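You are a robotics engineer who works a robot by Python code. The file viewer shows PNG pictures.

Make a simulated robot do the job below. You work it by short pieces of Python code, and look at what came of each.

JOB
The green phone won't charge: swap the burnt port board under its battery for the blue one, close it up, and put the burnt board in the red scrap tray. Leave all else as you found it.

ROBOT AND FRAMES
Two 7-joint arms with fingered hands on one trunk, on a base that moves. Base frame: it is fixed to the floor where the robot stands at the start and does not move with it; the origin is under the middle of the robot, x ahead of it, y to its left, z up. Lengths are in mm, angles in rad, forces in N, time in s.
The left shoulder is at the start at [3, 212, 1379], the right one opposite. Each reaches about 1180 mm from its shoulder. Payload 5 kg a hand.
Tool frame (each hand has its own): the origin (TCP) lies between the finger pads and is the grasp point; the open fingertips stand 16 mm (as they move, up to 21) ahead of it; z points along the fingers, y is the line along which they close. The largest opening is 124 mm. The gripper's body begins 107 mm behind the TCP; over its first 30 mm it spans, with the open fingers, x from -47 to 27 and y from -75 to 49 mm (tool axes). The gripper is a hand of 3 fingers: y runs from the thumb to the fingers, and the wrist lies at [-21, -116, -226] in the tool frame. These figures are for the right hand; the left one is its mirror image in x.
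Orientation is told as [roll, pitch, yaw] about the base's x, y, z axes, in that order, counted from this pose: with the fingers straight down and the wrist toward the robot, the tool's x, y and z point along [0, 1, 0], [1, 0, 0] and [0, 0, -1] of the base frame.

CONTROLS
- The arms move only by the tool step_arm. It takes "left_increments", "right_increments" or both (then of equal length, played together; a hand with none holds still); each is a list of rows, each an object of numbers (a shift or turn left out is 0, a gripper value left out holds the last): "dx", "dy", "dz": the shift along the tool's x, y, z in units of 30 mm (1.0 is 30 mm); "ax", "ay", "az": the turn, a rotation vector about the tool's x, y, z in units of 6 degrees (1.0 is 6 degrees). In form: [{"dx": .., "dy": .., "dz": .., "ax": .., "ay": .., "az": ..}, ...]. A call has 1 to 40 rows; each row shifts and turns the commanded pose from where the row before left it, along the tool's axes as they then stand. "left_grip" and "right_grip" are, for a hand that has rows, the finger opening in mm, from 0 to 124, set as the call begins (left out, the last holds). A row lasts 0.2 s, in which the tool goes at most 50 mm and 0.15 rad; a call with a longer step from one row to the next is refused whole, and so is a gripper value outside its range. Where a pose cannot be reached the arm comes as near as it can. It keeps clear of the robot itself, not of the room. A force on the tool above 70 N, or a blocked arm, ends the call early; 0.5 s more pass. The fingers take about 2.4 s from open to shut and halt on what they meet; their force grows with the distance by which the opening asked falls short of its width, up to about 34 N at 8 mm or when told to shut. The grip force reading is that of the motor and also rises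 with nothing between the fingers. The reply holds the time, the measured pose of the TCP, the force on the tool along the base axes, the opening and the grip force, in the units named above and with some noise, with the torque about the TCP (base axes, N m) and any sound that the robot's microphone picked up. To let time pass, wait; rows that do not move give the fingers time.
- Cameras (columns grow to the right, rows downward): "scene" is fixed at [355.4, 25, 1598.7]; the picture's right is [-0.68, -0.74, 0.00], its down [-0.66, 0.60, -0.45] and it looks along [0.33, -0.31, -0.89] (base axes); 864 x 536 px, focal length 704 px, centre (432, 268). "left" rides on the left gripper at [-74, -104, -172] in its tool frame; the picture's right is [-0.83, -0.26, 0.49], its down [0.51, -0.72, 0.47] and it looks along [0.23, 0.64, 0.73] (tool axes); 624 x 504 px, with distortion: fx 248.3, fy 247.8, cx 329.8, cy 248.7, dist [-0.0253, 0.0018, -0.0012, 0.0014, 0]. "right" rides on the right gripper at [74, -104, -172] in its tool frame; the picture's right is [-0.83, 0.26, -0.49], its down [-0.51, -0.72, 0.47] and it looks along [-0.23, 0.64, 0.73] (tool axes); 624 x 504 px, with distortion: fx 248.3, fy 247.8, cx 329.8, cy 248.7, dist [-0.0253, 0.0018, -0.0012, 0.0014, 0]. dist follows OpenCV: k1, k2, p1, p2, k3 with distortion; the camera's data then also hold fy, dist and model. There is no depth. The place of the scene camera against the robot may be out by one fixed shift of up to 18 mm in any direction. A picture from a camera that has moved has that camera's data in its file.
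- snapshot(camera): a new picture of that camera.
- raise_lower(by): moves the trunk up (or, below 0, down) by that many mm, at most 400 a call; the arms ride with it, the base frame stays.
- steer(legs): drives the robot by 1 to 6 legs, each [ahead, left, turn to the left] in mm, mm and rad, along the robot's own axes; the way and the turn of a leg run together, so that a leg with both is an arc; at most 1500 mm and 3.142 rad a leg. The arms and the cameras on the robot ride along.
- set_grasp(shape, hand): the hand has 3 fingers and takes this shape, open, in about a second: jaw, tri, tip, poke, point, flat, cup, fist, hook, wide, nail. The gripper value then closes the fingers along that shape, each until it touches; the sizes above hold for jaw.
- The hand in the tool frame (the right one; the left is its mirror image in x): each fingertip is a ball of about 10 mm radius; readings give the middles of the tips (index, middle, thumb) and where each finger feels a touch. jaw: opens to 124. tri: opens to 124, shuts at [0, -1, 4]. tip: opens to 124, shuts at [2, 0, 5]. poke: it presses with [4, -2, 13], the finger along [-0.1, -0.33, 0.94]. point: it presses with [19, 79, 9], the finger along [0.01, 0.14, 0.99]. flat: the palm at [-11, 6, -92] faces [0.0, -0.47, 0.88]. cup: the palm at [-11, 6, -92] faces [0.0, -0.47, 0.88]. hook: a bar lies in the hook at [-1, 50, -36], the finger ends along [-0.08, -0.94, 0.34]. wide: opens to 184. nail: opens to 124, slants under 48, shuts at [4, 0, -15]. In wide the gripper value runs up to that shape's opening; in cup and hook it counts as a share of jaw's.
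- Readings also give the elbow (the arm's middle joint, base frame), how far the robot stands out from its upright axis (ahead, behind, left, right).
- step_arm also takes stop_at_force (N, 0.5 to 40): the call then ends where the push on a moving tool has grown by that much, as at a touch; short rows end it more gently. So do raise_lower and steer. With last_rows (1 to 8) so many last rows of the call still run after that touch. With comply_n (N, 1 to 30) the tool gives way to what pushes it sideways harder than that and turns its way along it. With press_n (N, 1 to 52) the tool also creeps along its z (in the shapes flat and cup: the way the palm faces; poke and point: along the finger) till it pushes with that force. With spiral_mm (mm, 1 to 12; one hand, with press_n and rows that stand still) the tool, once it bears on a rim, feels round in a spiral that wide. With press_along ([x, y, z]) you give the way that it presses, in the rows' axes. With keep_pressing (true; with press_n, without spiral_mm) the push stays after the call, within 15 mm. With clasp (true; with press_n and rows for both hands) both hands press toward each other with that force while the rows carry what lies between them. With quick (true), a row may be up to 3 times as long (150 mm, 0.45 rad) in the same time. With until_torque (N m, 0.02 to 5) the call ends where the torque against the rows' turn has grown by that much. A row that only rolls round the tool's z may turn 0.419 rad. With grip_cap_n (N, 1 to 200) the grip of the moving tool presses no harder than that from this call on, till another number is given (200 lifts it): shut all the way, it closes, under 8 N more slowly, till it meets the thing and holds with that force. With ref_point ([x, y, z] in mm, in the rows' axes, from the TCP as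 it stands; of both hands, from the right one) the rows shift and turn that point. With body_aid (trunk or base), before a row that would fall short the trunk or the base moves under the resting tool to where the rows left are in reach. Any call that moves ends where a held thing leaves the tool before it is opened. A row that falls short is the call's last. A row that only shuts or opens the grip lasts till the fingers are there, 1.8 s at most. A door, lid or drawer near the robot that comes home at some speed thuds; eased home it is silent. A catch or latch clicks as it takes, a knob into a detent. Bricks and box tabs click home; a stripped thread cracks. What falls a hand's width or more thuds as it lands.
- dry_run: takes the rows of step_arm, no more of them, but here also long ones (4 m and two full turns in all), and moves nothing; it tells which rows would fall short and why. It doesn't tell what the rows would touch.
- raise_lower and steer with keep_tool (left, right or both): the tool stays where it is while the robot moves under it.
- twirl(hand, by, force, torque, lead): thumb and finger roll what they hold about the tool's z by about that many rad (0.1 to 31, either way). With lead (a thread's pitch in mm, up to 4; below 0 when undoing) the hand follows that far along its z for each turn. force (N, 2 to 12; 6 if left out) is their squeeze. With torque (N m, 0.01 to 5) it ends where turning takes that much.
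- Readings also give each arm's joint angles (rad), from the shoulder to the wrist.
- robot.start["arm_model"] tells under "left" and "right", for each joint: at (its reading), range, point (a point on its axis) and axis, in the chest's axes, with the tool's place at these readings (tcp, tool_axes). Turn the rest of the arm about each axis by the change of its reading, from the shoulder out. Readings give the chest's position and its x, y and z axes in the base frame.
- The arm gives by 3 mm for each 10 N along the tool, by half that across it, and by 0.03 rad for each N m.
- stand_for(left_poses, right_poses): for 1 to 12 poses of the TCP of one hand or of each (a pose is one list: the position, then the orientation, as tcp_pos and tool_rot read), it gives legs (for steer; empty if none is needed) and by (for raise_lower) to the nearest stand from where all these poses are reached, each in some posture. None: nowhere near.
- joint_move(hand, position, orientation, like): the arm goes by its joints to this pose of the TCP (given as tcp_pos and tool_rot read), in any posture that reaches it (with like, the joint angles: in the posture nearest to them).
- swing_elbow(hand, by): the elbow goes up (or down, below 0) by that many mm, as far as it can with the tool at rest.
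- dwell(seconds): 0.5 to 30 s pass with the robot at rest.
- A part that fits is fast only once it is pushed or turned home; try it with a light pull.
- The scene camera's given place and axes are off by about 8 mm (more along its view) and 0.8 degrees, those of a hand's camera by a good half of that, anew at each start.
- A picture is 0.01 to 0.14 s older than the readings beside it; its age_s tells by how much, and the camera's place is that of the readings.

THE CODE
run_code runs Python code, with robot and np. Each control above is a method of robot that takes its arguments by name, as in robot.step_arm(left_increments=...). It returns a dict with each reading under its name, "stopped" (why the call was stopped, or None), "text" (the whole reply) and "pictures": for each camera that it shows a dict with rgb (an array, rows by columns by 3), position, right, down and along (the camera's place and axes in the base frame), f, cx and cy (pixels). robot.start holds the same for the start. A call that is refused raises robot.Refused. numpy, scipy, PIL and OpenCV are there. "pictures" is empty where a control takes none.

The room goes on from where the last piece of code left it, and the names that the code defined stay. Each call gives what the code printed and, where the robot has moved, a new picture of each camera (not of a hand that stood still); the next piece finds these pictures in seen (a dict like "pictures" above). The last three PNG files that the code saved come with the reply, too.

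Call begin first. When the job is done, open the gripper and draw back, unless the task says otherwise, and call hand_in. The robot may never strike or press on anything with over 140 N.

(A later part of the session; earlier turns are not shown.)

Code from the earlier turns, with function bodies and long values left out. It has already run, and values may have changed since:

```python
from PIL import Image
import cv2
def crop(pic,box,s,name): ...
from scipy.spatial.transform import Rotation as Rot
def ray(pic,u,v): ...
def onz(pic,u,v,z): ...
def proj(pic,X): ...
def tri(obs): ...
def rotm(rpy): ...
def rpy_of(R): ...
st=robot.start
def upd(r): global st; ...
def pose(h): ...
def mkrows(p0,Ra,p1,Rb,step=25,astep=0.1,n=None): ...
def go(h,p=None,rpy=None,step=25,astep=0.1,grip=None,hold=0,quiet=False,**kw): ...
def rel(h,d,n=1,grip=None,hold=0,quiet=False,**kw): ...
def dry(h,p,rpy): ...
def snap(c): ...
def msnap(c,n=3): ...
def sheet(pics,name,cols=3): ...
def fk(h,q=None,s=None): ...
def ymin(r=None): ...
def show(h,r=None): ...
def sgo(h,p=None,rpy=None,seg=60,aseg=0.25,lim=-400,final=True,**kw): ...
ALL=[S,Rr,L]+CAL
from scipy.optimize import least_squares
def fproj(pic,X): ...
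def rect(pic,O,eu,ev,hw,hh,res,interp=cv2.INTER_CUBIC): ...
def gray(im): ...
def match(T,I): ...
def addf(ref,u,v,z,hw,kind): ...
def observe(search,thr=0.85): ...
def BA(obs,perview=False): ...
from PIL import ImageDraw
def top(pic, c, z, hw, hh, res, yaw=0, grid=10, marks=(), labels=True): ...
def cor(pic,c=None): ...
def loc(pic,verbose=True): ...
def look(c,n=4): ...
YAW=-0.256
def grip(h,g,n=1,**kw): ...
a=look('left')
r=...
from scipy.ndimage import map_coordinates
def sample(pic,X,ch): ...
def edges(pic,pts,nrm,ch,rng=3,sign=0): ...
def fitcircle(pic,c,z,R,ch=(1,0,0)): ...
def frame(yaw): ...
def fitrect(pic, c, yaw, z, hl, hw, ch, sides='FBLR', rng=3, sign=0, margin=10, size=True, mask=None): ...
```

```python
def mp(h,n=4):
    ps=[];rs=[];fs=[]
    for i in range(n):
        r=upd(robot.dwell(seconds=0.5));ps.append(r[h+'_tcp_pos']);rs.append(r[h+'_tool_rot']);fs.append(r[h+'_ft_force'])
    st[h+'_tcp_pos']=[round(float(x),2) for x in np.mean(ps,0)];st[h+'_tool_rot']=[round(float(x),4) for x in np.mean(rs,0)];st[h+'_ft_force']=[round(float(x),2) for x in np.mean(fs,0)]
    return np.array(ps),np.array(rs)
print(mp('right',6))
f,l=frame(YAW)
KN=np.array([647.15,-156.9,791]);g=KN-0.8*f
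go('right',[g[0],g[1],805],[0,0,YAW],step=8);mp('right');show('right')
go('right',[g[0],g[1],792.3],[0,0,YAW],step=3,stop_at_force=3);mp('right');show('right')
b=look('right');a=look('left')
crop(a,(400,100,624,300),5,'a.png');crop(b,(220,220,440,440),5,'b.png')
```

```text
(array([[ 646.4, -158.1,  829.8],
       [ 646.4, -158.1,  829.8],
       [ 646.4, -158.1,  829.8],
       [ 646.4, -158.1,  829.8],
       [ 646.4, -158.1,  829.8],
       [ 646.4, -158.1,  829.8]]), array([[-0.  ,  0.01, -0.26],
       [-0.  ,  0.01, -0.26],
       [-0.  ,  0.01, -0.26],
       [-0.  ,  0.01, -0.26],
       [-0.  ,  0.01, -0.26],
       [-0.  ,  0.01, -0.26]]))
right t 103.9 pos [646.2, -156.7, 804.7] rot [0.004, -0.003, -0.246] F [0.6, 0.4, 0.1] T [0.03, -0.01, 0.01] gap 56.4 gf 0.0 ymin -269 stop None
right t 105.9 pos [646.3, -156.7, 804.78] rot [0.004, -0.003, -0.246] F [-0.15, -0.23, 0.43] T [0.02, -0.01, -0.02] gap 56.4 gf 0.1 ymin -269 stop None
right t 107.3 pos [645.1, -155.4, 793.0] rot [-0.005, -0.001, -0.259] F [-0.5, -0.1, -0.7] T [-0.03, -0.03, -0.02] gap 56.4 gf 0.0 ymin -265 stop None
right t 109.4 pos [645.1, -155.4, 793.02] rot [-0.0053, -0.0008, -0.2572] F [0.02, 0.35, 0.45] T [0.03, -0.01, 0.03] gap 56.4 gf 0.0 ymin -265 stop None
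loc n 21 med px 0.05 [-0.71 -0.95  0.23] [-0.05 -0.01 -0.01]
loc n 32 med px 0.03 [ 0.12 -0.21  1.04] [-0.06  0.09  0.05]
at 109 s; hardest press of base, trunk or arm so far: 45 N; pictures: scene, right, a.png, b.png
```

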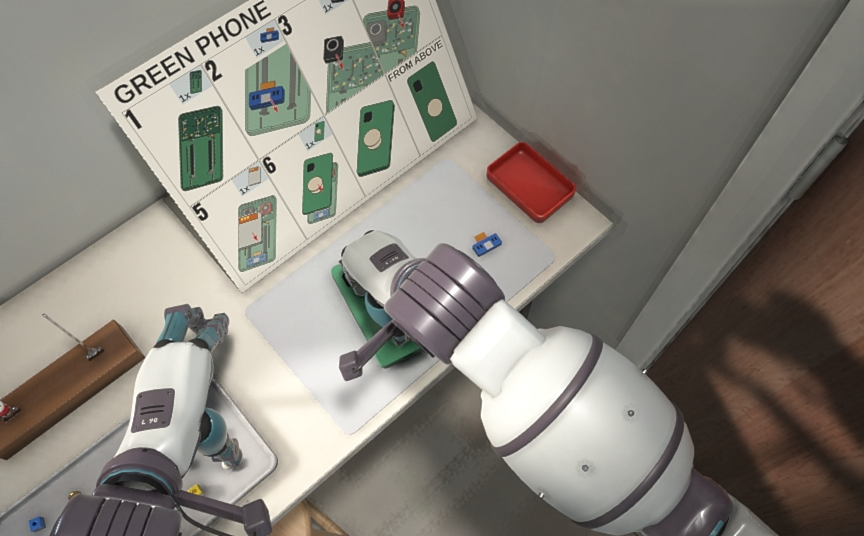

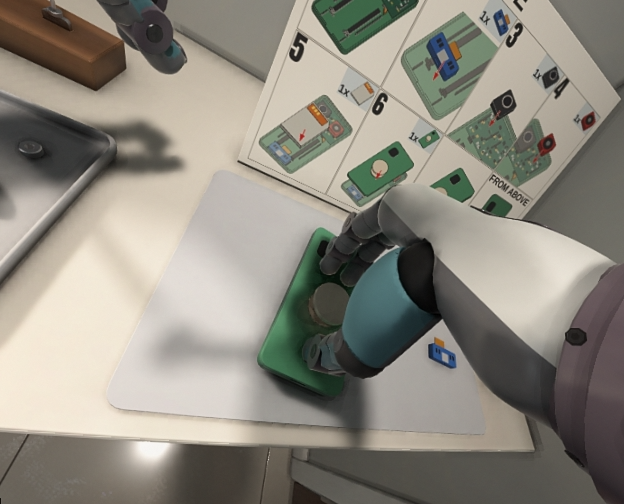

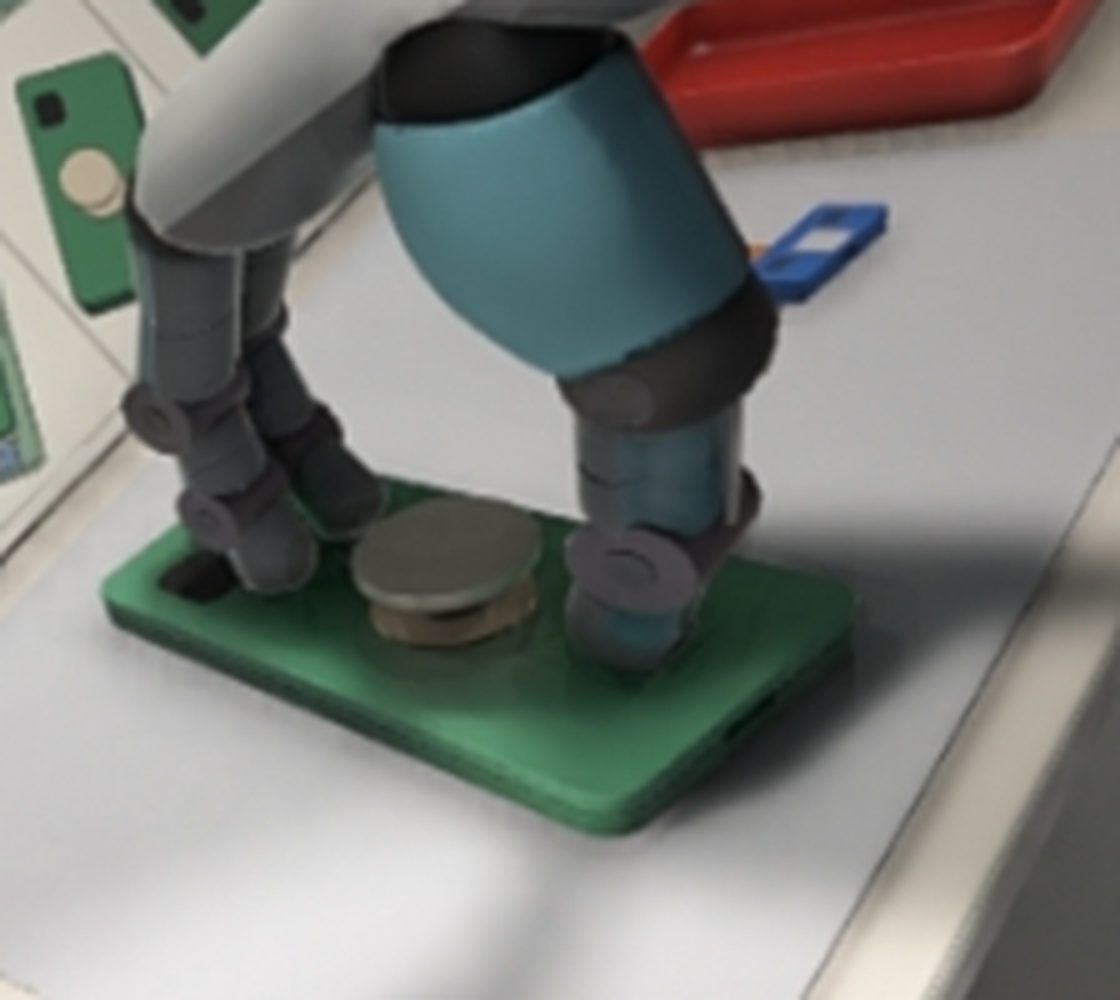

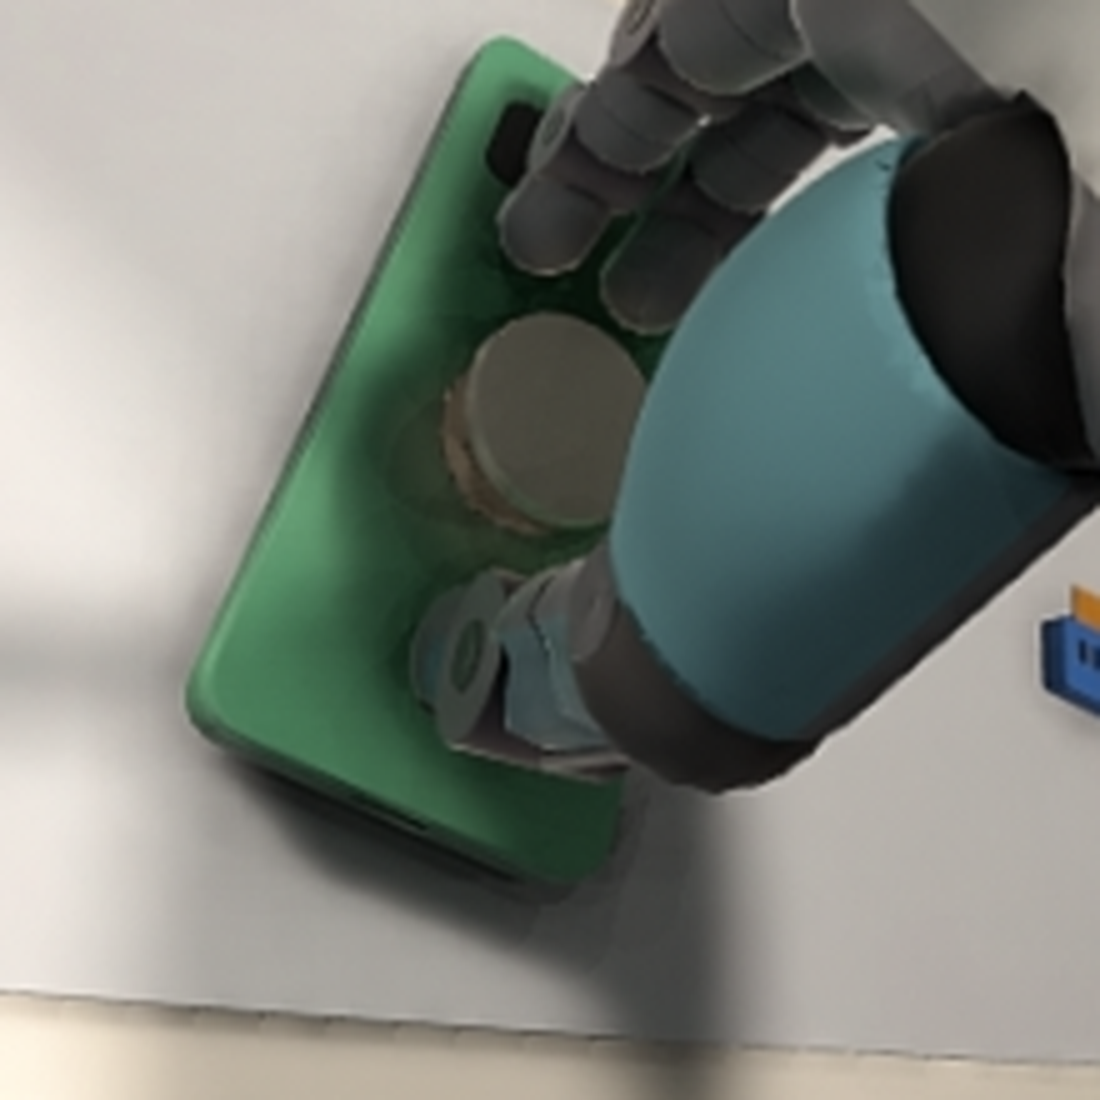

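```python
MOUNT={}
for c in ('left','right'):
    ps=[p for p in ALL if p['cam']==c and 'tcp' in p]
    ts=[];Rs=[]
    for p in ps:
        q=cor(p);M=np.stack([q['right'],q['down'],q['along']],1)
        ts.append(p['R'].T@(q['position']-p['tcp']));Rs.append(p['R'].T@M)
    Rm=Rot.from_matrix(Rs).mean().as_matrix()
    MOUNT[c]=(np.mean(ts,0),Rm);print(c,np.mean(ts,0),np.std(ts,0),np.std([Rot.from_matrix(Rm.T@x).as_rotvec() for x in Rs],0)*1000)
    ts=[p['R'].T@(p['position']-p['tcp']) for p in ps];print('   nominal',np.mean(ts,0),np.std(ts,0))
def truepose(pic):
    q=cor(pic);M=np.stack([q['right'],q['down'],q['along']],1);t,Rm=MOUNT[pic['cam']]
    R=M@Rm.T;return q['position']-R@t,R
def fix(h,verbose=True):
    pic=loc(msnap(h,3),False);p,R=truepose(pic)
    if verbose: print('fix',h,p,np.round(rpy_of(R),4).tolist(),'read',st[h+'_tcp_pos'],st[h+'_tool_rot'])
    st[h+'_tcp_pos']=[round(float(x),2) for x in p];st[h+'_tool_rot']=[round(float(x),4) for x in rpy_of(R)]
    return pic
for i in range(2):
    b=fix('right')
    go('right',[g[0],g[1],792.3],[0,0,YAW],step=3,hold=1)
b=fix('right');print(g)
```

```text
left [ -69.98 -103.64 -169.39] [0.51 0.38 1.01] [1.3  0.82 1.36]
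   nominal [ -72.42 -104.83 -171.48] [0.4  0.41 1.18]
right [  75.44 -103.79 -179.2 ] [0.8  0.51 0.45] [1.6  1.14 1.22]
   nominal [  74.36 -103.7  -171.12] [1.   0.61 0.55]
fix right [ 645.01 -155.34  792.47] [-0.0054, 0.0002, -0.2577] read [645.1, -155.4, 793.02] [-0.0053, -0.0008, -0.2572]
right t 110.0 pos [647.8, -158.4, 792.0] rot [0.007, 0.006, -0.257] F [0.0, 0.5, -0.4] T [-0.04, 0.0, -0.01] gap 56.4 gf 0.0 ymin -267 stop None
fix right [ 646.77 -157.68  792.64] [0.0067, 0.0046, -0.2576] read [647.8, -158.4, 792.0] [0.007, 0.006, -0.257]
right t 110.5 pos [645.9, -156.9, 792.7] rot [0.003, -0.004, -0.256] F [1.1, -0.5, 0.7] T [-0.02, -0.01, -0.01] gap 56.4 gf 0.1 ymin -266 stop None
fix right [ 645.9  -157.07  792.54] [0.002, -0.003, -0.2579] read [645.9, -156.9, 792.7] [0.003, -0.004, -0.256]
[ 646.38 -156.7   791.  ]
at 111 s; hardest press of base, trunk or arm so far: 45 N; pictures: scene
```

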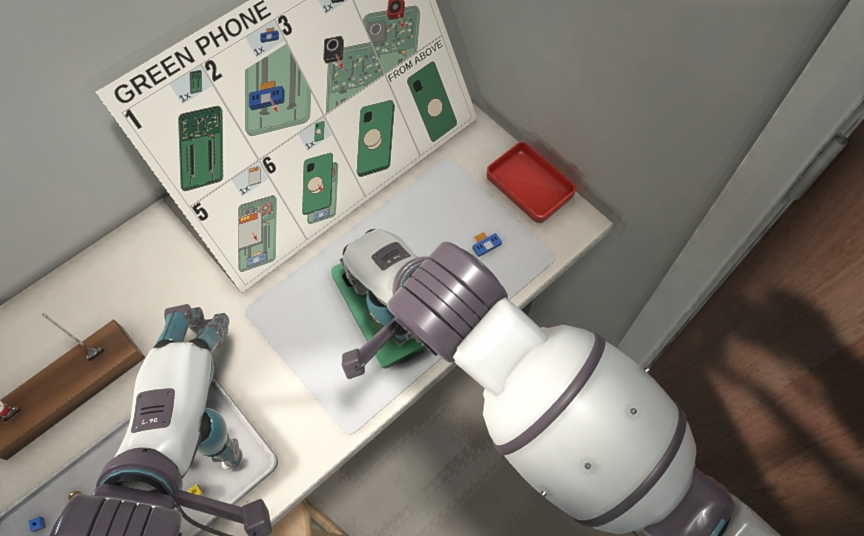

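```python
r=grip('right',42,2);
r=grip('right',0,1,grip_cap_n=14);show('right');print(r['right_fingertips'])
mp('right',2);show('right')
b=fix('right');COVER_GRIP=(pose('right'),b)
for i in range(3):
    r=rel('right',[0,0,2],n=2,hold=3)
a=look('left');b=fix('right')
crop(a,(400,100,624,300),5,'a.png');crop(b,(220,220,440,440),5,'b.png')
```

```text
right t 113.6 pos [646.0, -156.7, 792.4] rot [0.005, -0.004, -0.256] F [0.6, 0.5, -0.2] T [0.01, 0.01, -0.01] gap 30.4 gf 14.2 ymin -266 stop None
   | right_touch: [[9.1, 19.0, 2.2], [-9.9, 17.7, 2.3], [0.7, -16.8, 2.4]]
[[11.0, 25.0, 5.0], [-12.7, 24.0, 4.5], [-0.3, -24.7, 2.6]]
right t 114.6 pos [646.0, -156.7, 792.4] rot [0.005, -0.004, -0.256] F [-0.45, 0.3, -0.4] T [-0.01, 0.01, 0.04] gap 30.4 gf 14.6 ymin -266 stop None
   | right_touch: [[8.4, 18.8, 2.3], [-10.1, 17.0, 1.9], [-0.2, -16.8, 1.7]]
fix right [ 645.64 -156.42  792.67] [0.003, -0.0033, -0.2574] read [646.0, -156.7, 792.4] [0.005, -0.004, -0.256]
right t 115.7 pos [646.1, -156.5, 794.5] rot [0.005, -0.004, -0.256] F [0.6, 0.0, -1.4] T [0.01, -0.01, -0.01] gap 30.4 gf 13.9 ymin -266 stop None
   | right_touch: [[8.8, 19.1, 1.7], [-9.6, 17.3, 2.5], [-0.1, -17.1, 1.6]]
right t 116.8 pos [646.3, -156.3, 797.2] rot [0.005, -0.004, -0.256] F [-0.6, 0.6, -0.6] T [-0.02, -0.01, 0.0] gap 30.4 gf 13.6 ymin -266 stop None
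   | right_touch: [[8.5, 18.5, 1.8], [-10.3, 18.5, 3.6], [0.6, -16.2, 2.9]]
right t 117.9 pos [646.2, -157.0, 797.3] rot [0.005, -0.004, -0.256] F [0.1, 0.4, -2.0] T [0.04, 0.02, -0.03] gap 30.4 gf 14.3 ymin -266 stop None
   | right_touch: [[9.2, 19.1, 2.0], [-9.7, 19.3, 2.9], [0.4, -16.5, 1.8]]
loc n 31 med px 0.03 [-0.03 -0.14  1.1 ] [-0.05  0.1   0.06]
fix right [ 645.91 -156.41  798.63] [0.0029, -0.0022, -0.2573] read [646.2, -157.0, 797.3] [0.005, -0.004, -0.256]
at 118 s; hardest press of base, trunk or arm so far: 45 N; pictures: scene, right, a.png, b.png
```

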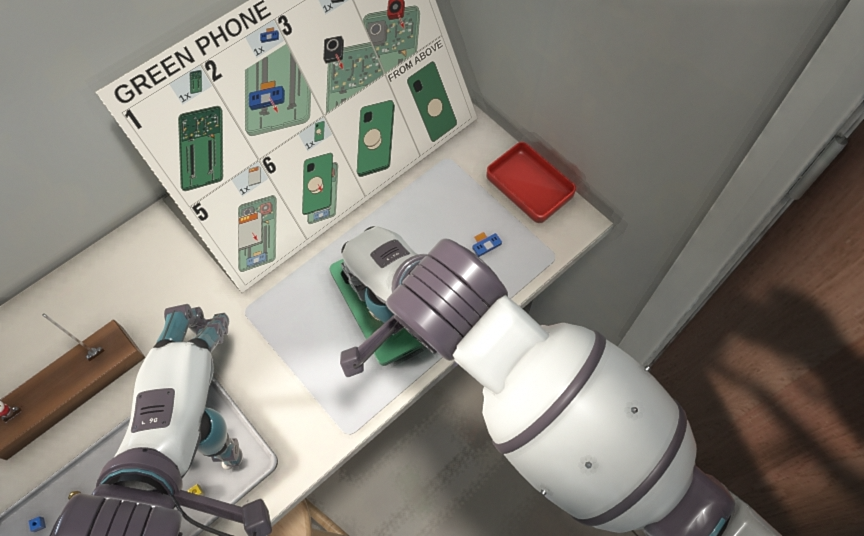

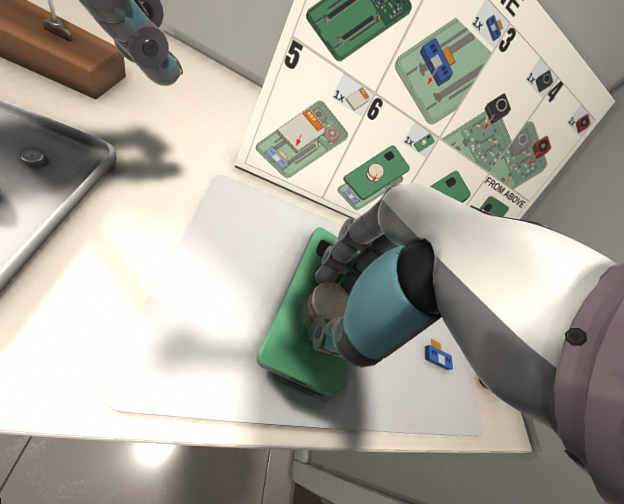

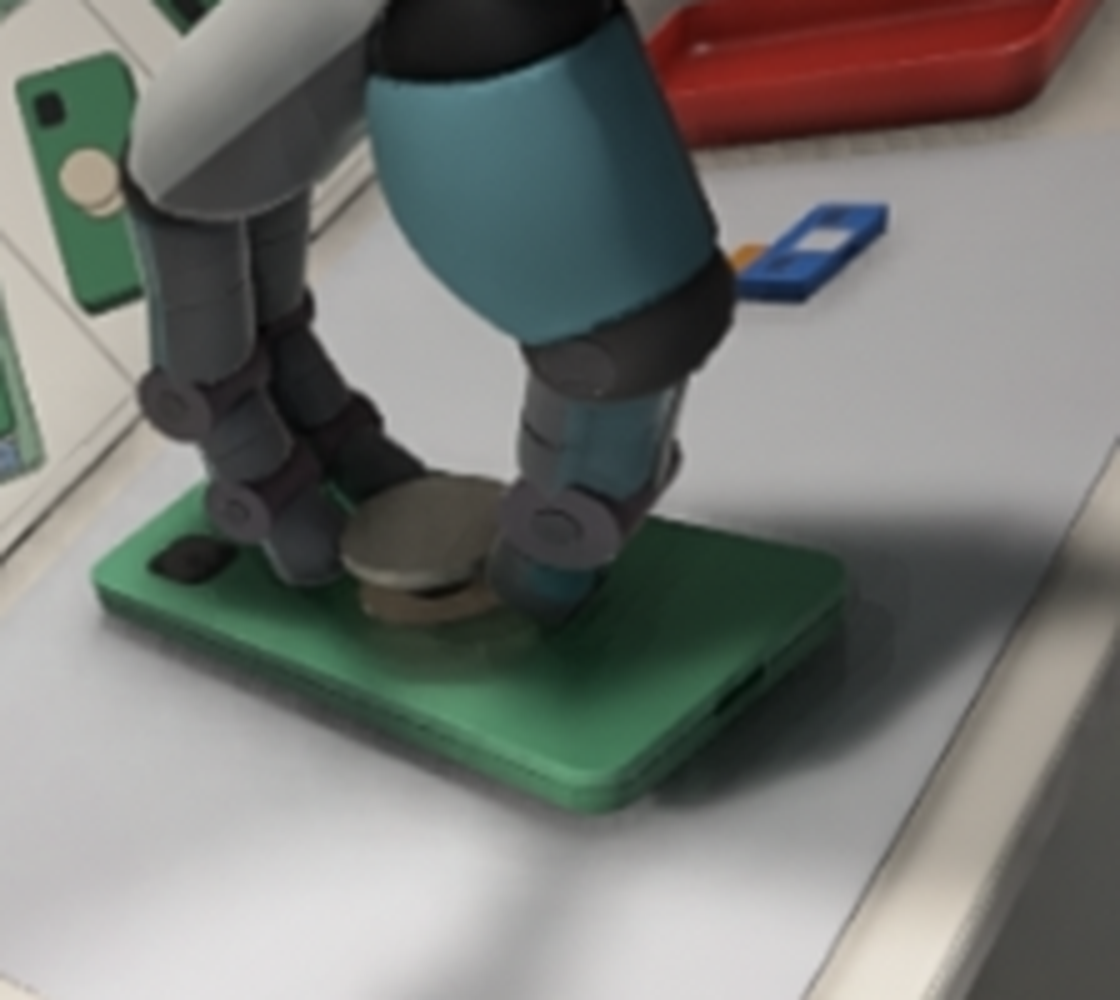

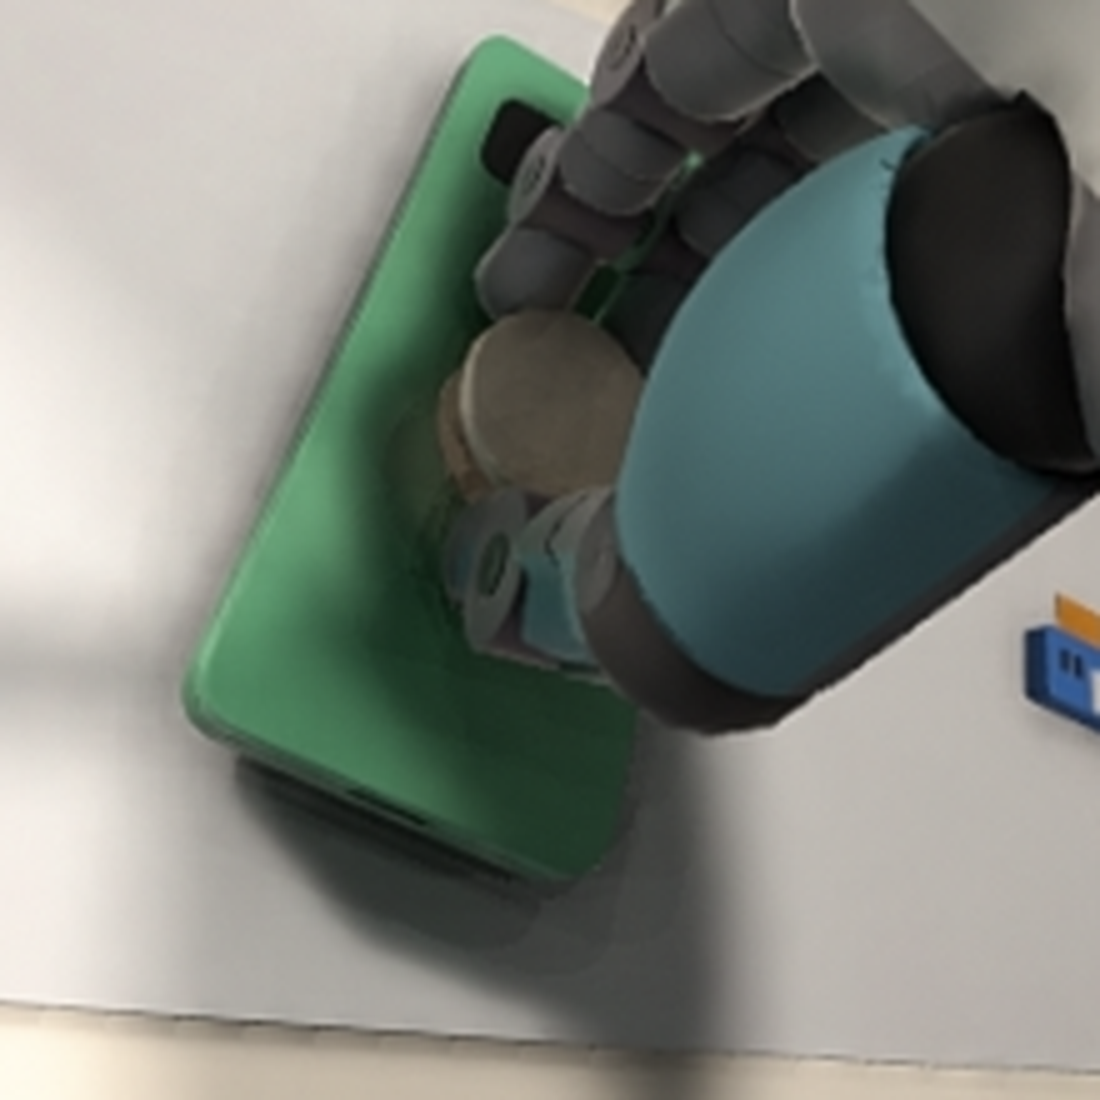

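```python
mp('right',4);show('right')
r=rel('right',[0,0,-7],n=10,stop_at_force=3);mp('right',2);show('right')
r=grip('right',56,4);show('right')
rel('right',[0,0,45],n=5)
sgo('right',[640,-300,860],[0,0,YAW])
s1=msnap('scene');print(fitcircle(s1,[647,-157],791,19),fitrect(s1,[657.8,-159.5],-0.256,774,76,36.5,(1,0,0)))
# candidate low camera poses for the left hand
def campose(h,cpos,rpy):
    R=rotm(rpy);t,Rm=MOUNT[h];p=np.array(cpos)-R@t
    return p,R
def vcam(h,p,R):
    t,Rm=MOUNT[h];M=R@Rm;q=dict(ALL[2] if h=='left' else ALL[1]);q['position']=p+R@t;q['right'],q['down'],q['along']=M.T;return q
PH=np.array([658.4,-160.0,0]);f,l=frame(-0.2573)
corn=np.array([PH+a*76*f+b*36.7*l+[0,0,770] for a,b in ((-1,1),(-1,-1),(1,1),(1,-1))])
for cpos,rpy in [([520,-70,850],[0,-0.9,-0.2]),([520,-70,830],[0,-1.0,-0.1]),([520,-70,830],[-0.3,-0.9,-0.1]),([530,-80,850],[0.3,-0.8,-0.2])]:
    p,R=campose('left',cpos,rpy);print(p,'wrist',p+R@[21,-116,-226],'thumb',p+R@[0,-72,2],fproj(vcam('left',p,R),corn).round().tolist())
    dry('left',p,rpy)
```

```text
right t 120.0 pos [646.2, -157.0, 797.3] rot [0.005, -0.004, -0.256] F [-0.28, -0.02, -1.67] T [-0.03, 0.0, -0.01] gap 31.2 gf 13.6 ymin -266 stop None
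   | right_touch: [[8.9, 19.7, 2.0], [-9.1, 19.6, 2.2], [-0.1, -16.6, 1.9]]
right t 122.3 pos [646.2, -157.3, 792.8] rot [0.003, -0.002, -0.256] F [-0.4, -0.1, -1.7] T [-0.04, 0.0, 0.0] gap 30.8 gf 14.1 ymin -266 stop None
   | right_touch: [[10.0, 19.0, 1.8], [-9.7, 18.2, 3.2], [-0.7, -17.4, 2.9]]
right t 123.5 pos [646.45, -157.0, 792.95] rot [0.005, -0.004, -0.256] F [0.35, -0.65, -1.7] T [0.0, 0.06, -0.03] gap 30.8 gf 13.9 ymin -266 stop None
   | right_touch: [[8.5, 18.9, 1.8], [-9.6, 18.0, 2.1], [-0.5, -17.1, 1.9]]
right t 125.6 pos [647.0, -156.4, 792.3] rot [0.003, -0.004, -0.256] F [0.8, -1.0, 0.2] T [-0.04, 0.03, -0.01] gap 54.4 gf 0.0 ymin -266 stop None
right t 127.0 pos [645.9, -157.3, 836.3] rot [-0.004, -0.003, -0.257] F [0.0, 0.0, 0.4] T [0.01, 0.01, 0.03] gap 54.4 gf 0.0 ymin -270 stop None
right t 130.3 pos [641.0, -299.8, 860.2] rot [0.0, -0.004, -0.257] F [0.5, -0.9, 0.4] T [0.0, 0.01, -0.02] gap 54.3 gf 0.1 ymin -374 stop None
(array([ 649.3 , -156.63]), np.float64(18.89094252192081)) (array([ 658.74, -158.63]), np.float64(-0.2552), np.float64(78.36), np.float64(37.43), 'mad 0.06')
[727.08 -40.58 825.89] wrist [487.08  29.5  875.51] thumb [684.75 -32.   768.24] [[591.0, 427.0], [981.0, 318.0], [464.0, 288.0], [554.0, 245.0]]
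every row is in reach
left fingertips at the last pose, as now bent (base frame): [[770.0, -59.0, 877.0], [777.0, -35.0, 877.0], [683.0, -32.0, 767.0]]
[724.52 -20.19 825.69] wrist [475.04  25.95 850.18] thumb [687.49 -16.48 764.02] [[625.0, 399.0], [1508.0, 252.0], [497.0, 280.0], [603.0, 232.0]]
every row is in reach
left fingertips at the last pose, as now bent (base frame): [[764.0, -33.0, 882.0], [768.0, -9.0, 882.0], [685.0, -17.0, 763.0]]
[728.02 -73.99 797.74] wrist [501.5   36.02 837.22] thumb [684.92 -70.26 740.15] [[484.0, 402.0], [756.0, 330.0], [410.0, 295.0], [492.0, 268.0]]
every row is in reach
left fingertips at the last pose, as now bent (base frame): [[770.0, -88.0, 851.0], [780.0, -66.0, 846.0], [683.0, -71.0, 739.0]]
[723.22   0.12 826.01] wrist [478.57   2.04 897.54] thumb [675.52  10.39 773.03] [[701.0, 381.0], [9622.0, -733.0], [517.0, 223.0], [630.0, 147.0]]
every row is in reach
left fingertips at the last pose, as now bent (base frame): [[773.0, -18.0, 871.0], [774.0, 7.0, 876.0], [673.0, 10.0, 772.0]]
at 130 s; hardest press of base, trunk or arm so far: 45 N; pictures: scene, right
```

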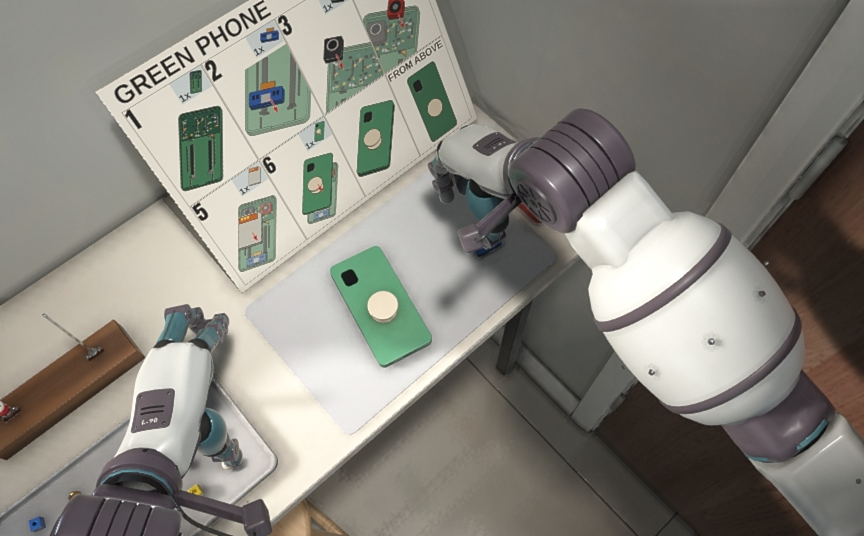

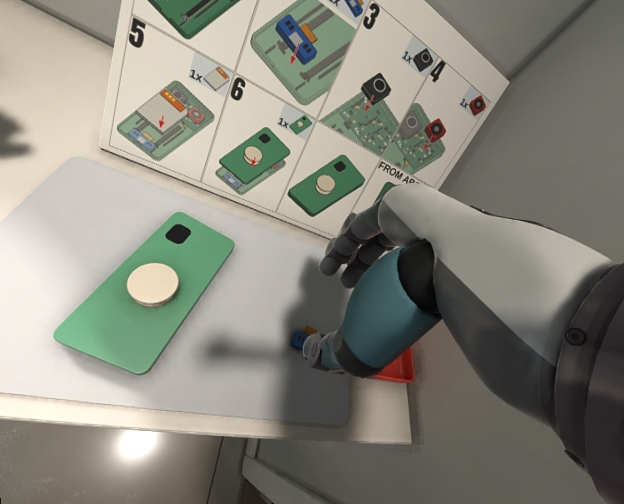

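```python
grip('left',10,4)
cpos,rpy=[520,-105,850],[0,-0.85,-0.3]
p,R=campose('left',cpos,rpy);print(p,'wrist',p+R@[21,-116,-226],fproj(vcam('left',p,R),corn).round().tolist())
sgo('left',p+[-20,20,45],rpy)
print(fk('left')[3:])
sgo('left',p,rpy,stop_at_force=5)
print(fk('left')[3:])
a=look('left',6)
crop(a,(380,230,624,460),6,'a.png')
```

```text
[727.6  -95.97 816.07] wrist [498.46  -3.11 878.07] [[454.0, 475.0], [718.0, 374.0], [400.0, 308.0], [477.0, 268.0]]
left t 136.9 pos [709.6, -75.7, 862.3] rot [0.0, -0.85, -0.3] F [-0.3, -0.1, 0.2] T [-0.03, 0.0, 0.01] gap 10.0 gf 0.1 ymin -374 stop None
[[111.34 263.65 917.81]
 [230.92 183.34 895.38]
 [478.58  15.82 923.6 ]
 [531.01  -0.35 919.39]
 [707.14 -77.09 861.6 ]]
left t 139.8 pos [724.7, -96.9, 814.3] rot [0.001, -0.85, -0.3] F [0.9, -1.1, 0.0] T [0.01, 0.0, 0.01] gap 10.0 gf 0.0 ymin -374 stop None
[[148.63 265.6  927.71]
 [260.58 181.51 887.11]
 [496.33  -4.24 876.67]
 [548.77 -20.36 872.44]
 [724.91 -96.9  814.46]]
loc n 25 med px 0.04 [ 0.15  0.3  -1.26] [ 0.02  0.17 -0.05]
at 140 s; hardest press of base, trunk or arm so far: 45 N; pictures: scene, left, a.png
```

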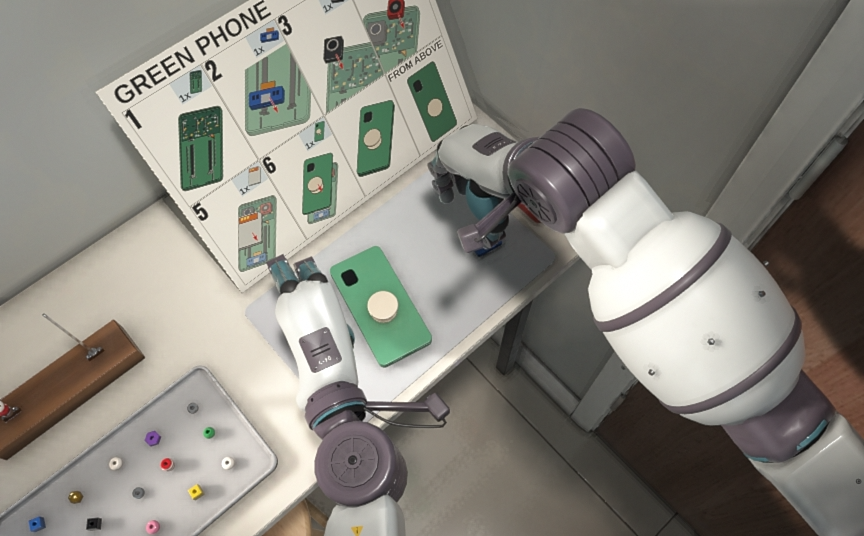

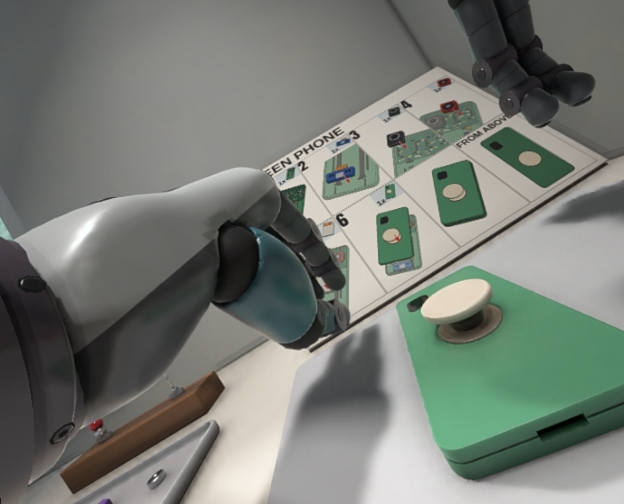

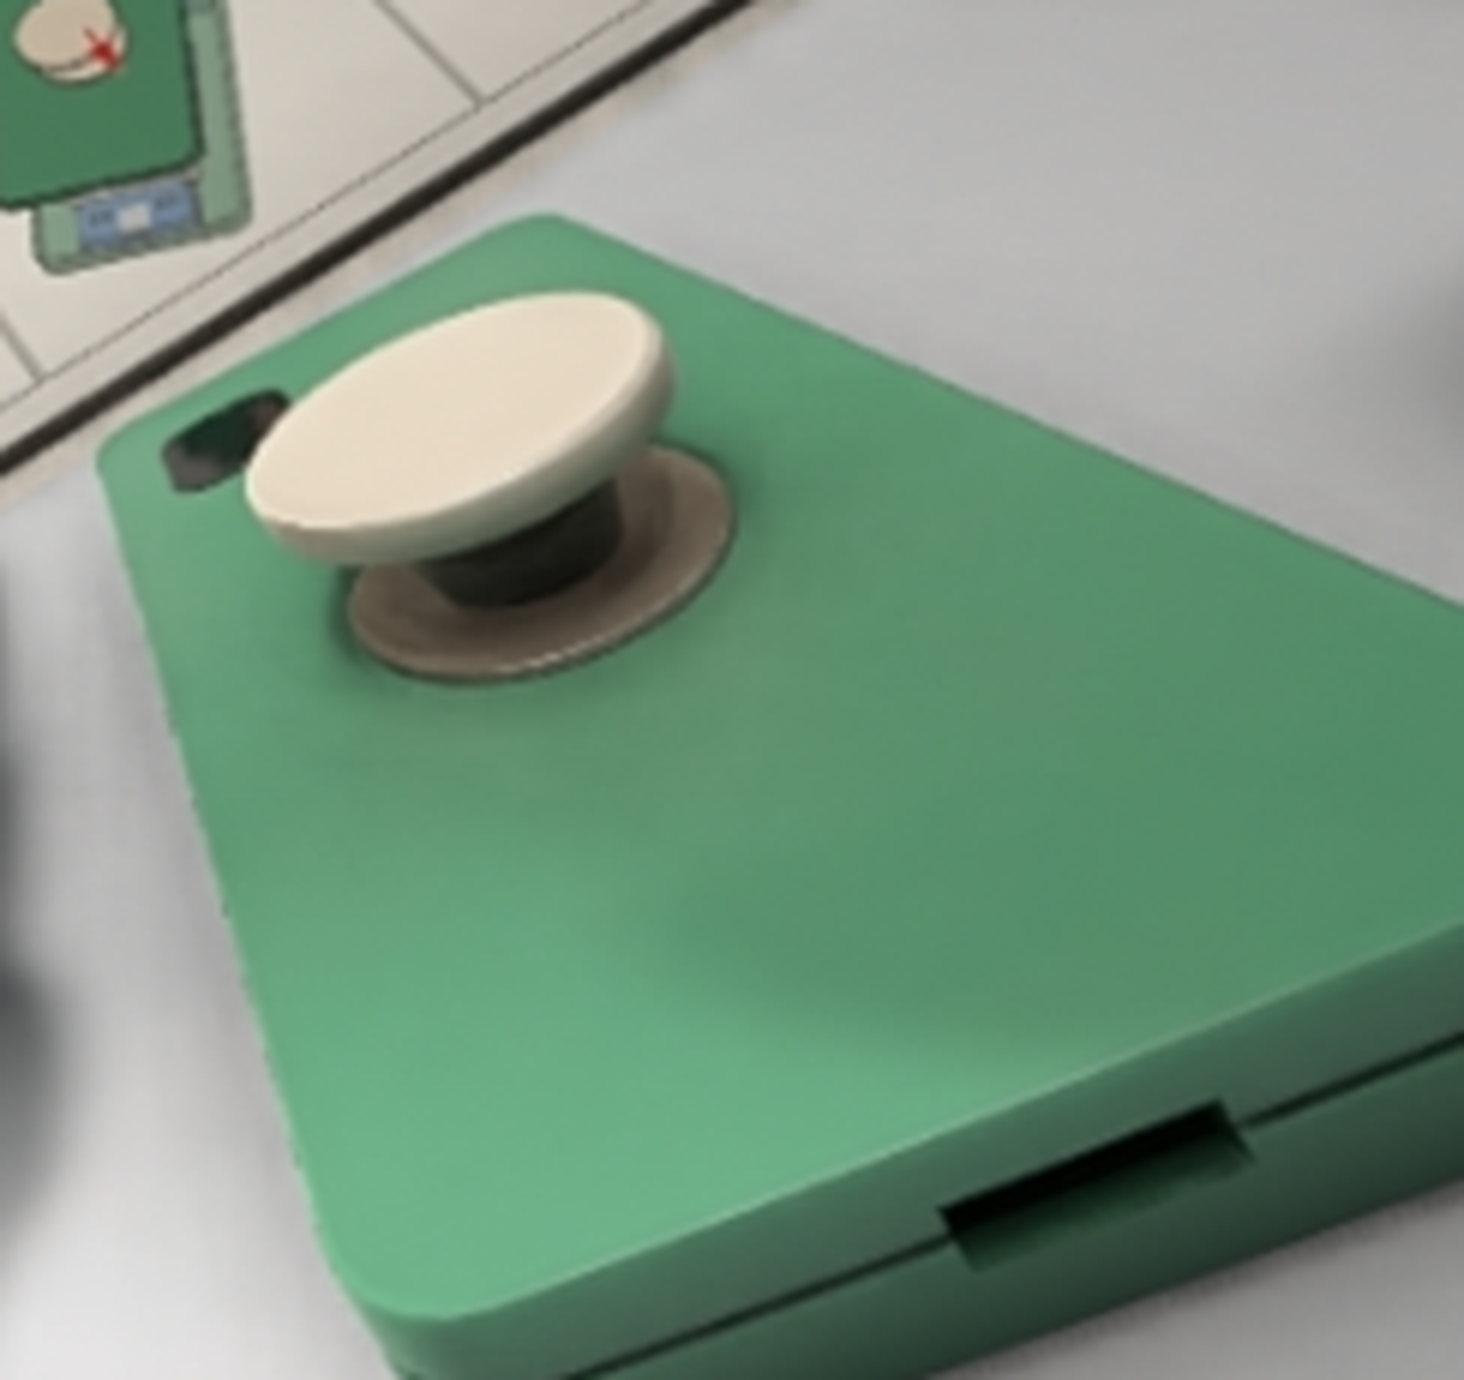

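```python
b=look('right')
print(fitcircle(b,[649,-157],791,19),fitcircle(a,[649,-157],791,19),fitcircle(s1,[649,-157],791,19))
print(fitrect(b,[660.3,-159.7],-0.256,774,76.4,36.75,(1,0,0),sides='FL',size=False))
print(fitrect(s1,[660.3,-159.7],-0.256,774,76.4,36.75,(1,0,0),sides='FR',size=False))
def face(pic,O,eu,hw,z0,z1,res,grid=2):
    zc=(z0+z1)/2;hh=(z1-z0)/2
    im,_=rect(cor(pic),[O[0],O[1],zc],eu,[0,0,-1.],hw,hh,res)
    I=Image.fromarray(im);d=ImageDraw.Draw(I)
    for z in np.arange(z0,z1+.1,grid):
        y=(z1-z)/res;d.text((1,y-5),'%d'%z,fill=(255,0,0))
        for u in np.arange(-(hw//5)*5,hw+.1,5):
            x=(u+hw)/res;d.line([x-1,y,x+1,y],fill=(255,0,255))
    for u in np.arange(-(hw//5)*5,hw+.1,5): d.text(((u+hw)/res-5,1),'%d'%u,fill=(255,0,0))
    return np.array(I)
PH=np.array([660.3,-159.8,0]);f,l=frame(-0.255)
Image.fromarray(np.vstack([face(a,PH-76.4*f,-l,42,758,780,0.06),face(ALL[21],np.array([658.4,-160,0])-76.4*f,-l,42,758,780,0.06)])).save('a.png')
crop(a,(430,380,624,504),8,'b.png')
```

```text
loc n 20 med px 0.04 [-0.37 -0.04 -0.89] [ 0.07 -0.    0.1 ]
(array([ 648.78, -156.49]), np.float64(18.835524026393912)) (array([ 649.49, -156.77]), np.float64(19.222010784664565)) (array([ 649.3 , -156.63]), np.float64(18.88982440619948))
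(array([ 660.17, -159.96]), np.float64(-0.2549), np.float64(76.4), np.float64(36.75), 'mad 0.05')
(array([ 660.47, -159.77]), np.float64(-0.2552), np.float64(76.4), np.float64(36.75), 'mad 0.06')
at 140 s; hardest press of base, trunk or arm so far: 45 N; pictures: a.png, b.png
```

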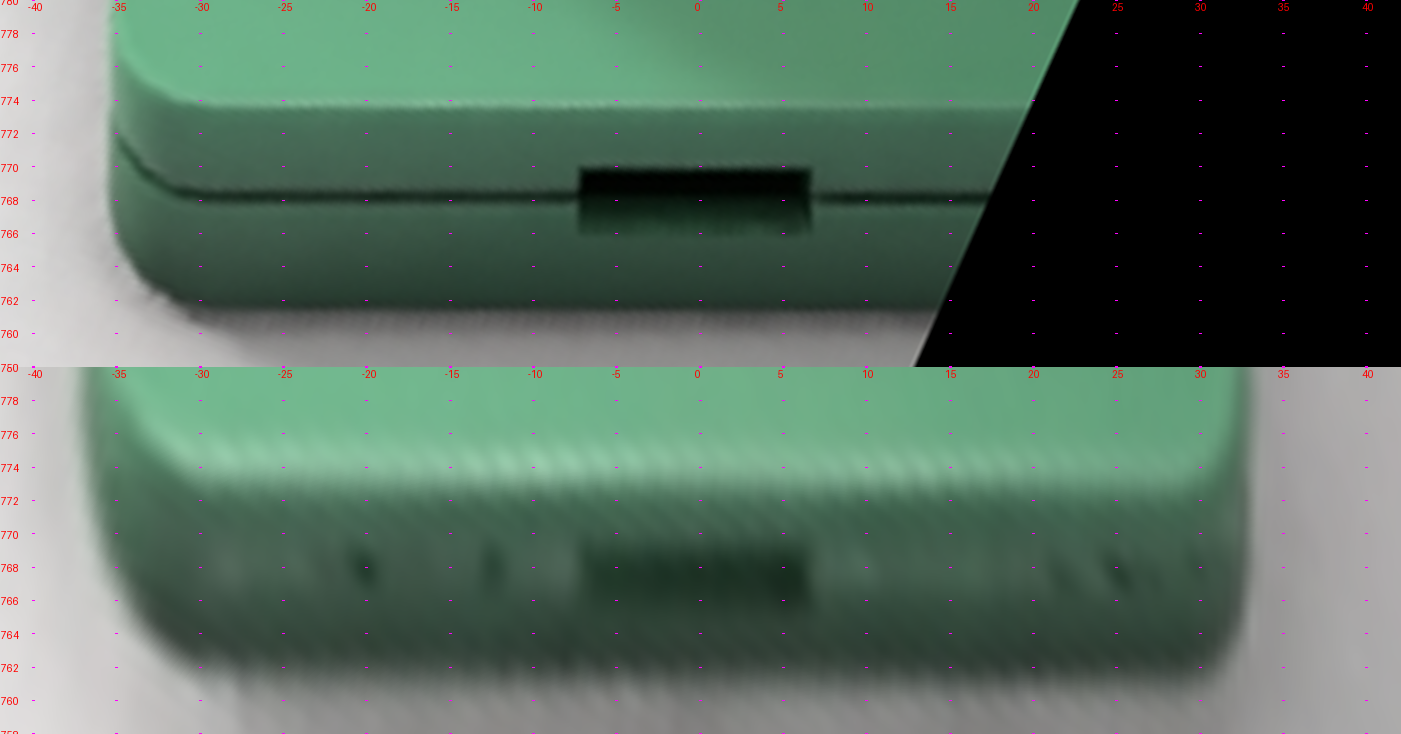

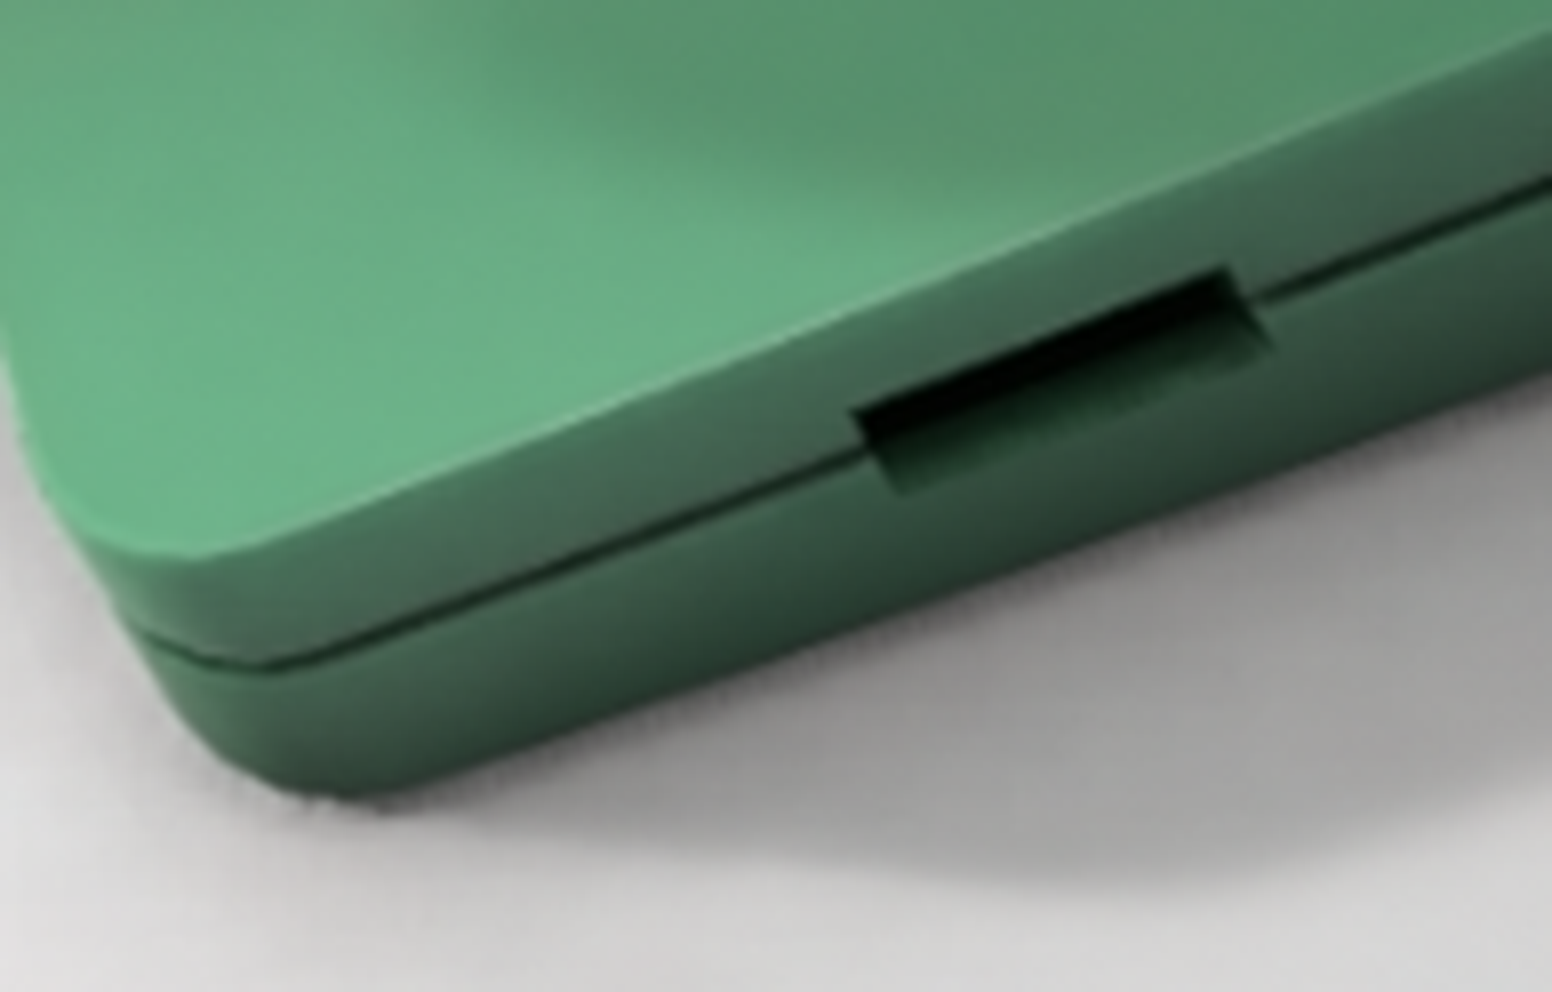

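```python
Z=np.array([0,0,1.])
PYAW=-0.255;PH=np.array([660.3,-159.85,0]);f,l=frame(PYAW)
def holdR(th):
    z=f*np.cos(th)-Z*np.sin(th);y=-l;x=np.cross(y,z);return np.stack([x,y,z],1)
RH=holdR(np.radians(30));print(rpy_of(RH))
PHOLD=PH-50*f+Z*774
for nm,v in (('wrist',[21,-116,-226]),('cam',[-74,-104,-172])):print(nm,PHOLD+RH@v)
sgo('left',[640,-80,900],[0,-0.85,-0.3])
p0,Ra=pose('left')
P1=PHOLD-30*f+Z*110
rows=mkrows(p0,Ra,P1,RH,40,.14)+mkrows(P1,RH,PHOLD,RH,40,.14)
print(robot.dry_run(left_increments=rows)['text'])
print(st['left_joint angles'])
```

```text
[ 1.05  0.   -1.83]
wrist [461.95  11.73 905.19]
cam [458.21   0.31 795.91]
left t 143.6 pos [641.5, -77.5, 899.8] rot [0.002, -0.85, -0.3] F [0.1, -0.3, 0.3] T [0.0, 0.02, -0.02] gap 10.0 gf 0.1 ymin -374 stop None
every row is in reach
left fingertips at the last pose, as now bent (base frame): [[607.0, -165.0, 766.0], [619.0, -167.0, 787.0], [617.0, -135.0, 774.0]]
[0.325, 0.091, -0.857, 1.686, -0.956, -0.634, 1.147]
at 144 s; hardest press of base, trunk or arm so far: 45 N; pictures: scene, left
```

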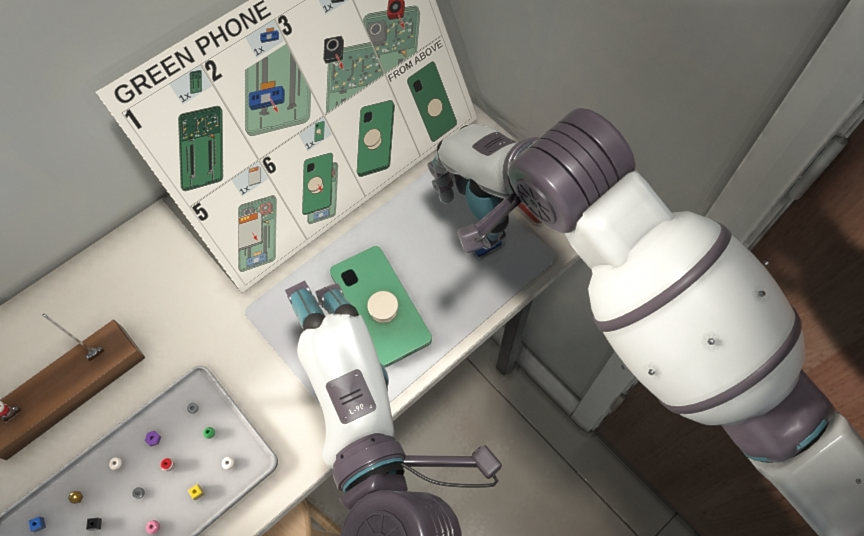

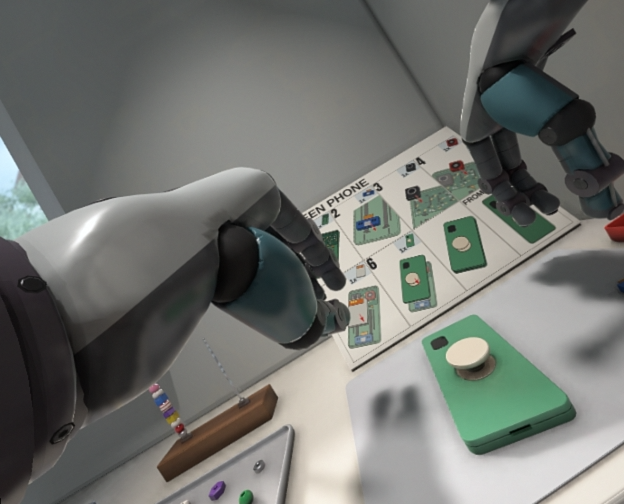

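```python
sgo('left',P1+15*l,RH)
r=upd(robot.set_grasp(shape='tip',hand='left'));print(r['left_fingertips'])
for g_ in (90,74,70,92):
    r=grip('left',g_,3);print(g_,r['left_finger_gap'],r['left_fingertips'])
print(fk('left')[3:],st['left_joint angles'])
```

```text
left t 151.4 pos [586.4, -126.8, 883.2] rot [1.05, 0.007, -1.823] F [-1.2, 0.5, -0.4] T [-0.04, 0.01, 0.03] gap 10.0 gf 0.1 ymin -374 stop None
[[0.0, 69.8, 2.4], [13.2, -5.6, -53.2], [0.0, -71.3, 3.0]]
90 89.5 [[-0.6, 54.9, 4.4], [12.6, -3.6, -56.7], [0.5, -56.5, 3.9]]
74 74.1 [[-0.2, 46.4, 4.8], [13.5, -4.1, -55.9], [-0.1, -47.7, 4.3]]
70 69.7 [[0.1, 44.4, 5.0], [13.0, -4.0, -56.7], [0.1, -46.4, 4.3]]
92 92.9 [[-0.3, 55.4, 5.4], [13.0, -4.0, -56.7], [0.3, -57.6, 4.4]]
[[ 396.73  455.33 1136.5 ]
 [ 429.85  323.22 1084.52]
 [ 436.77   31.18 1014.81]
 [ 465.47  -10.23  992.69]
 [ 587.1  -126.28  883.2 ]] [1.147, 0.333, -1.763, 1.759, -0.183, -0.578, 0.12]
at 158 s; hardest press of base, trunk or arm so far: 45 N; pictures: scene, left
```

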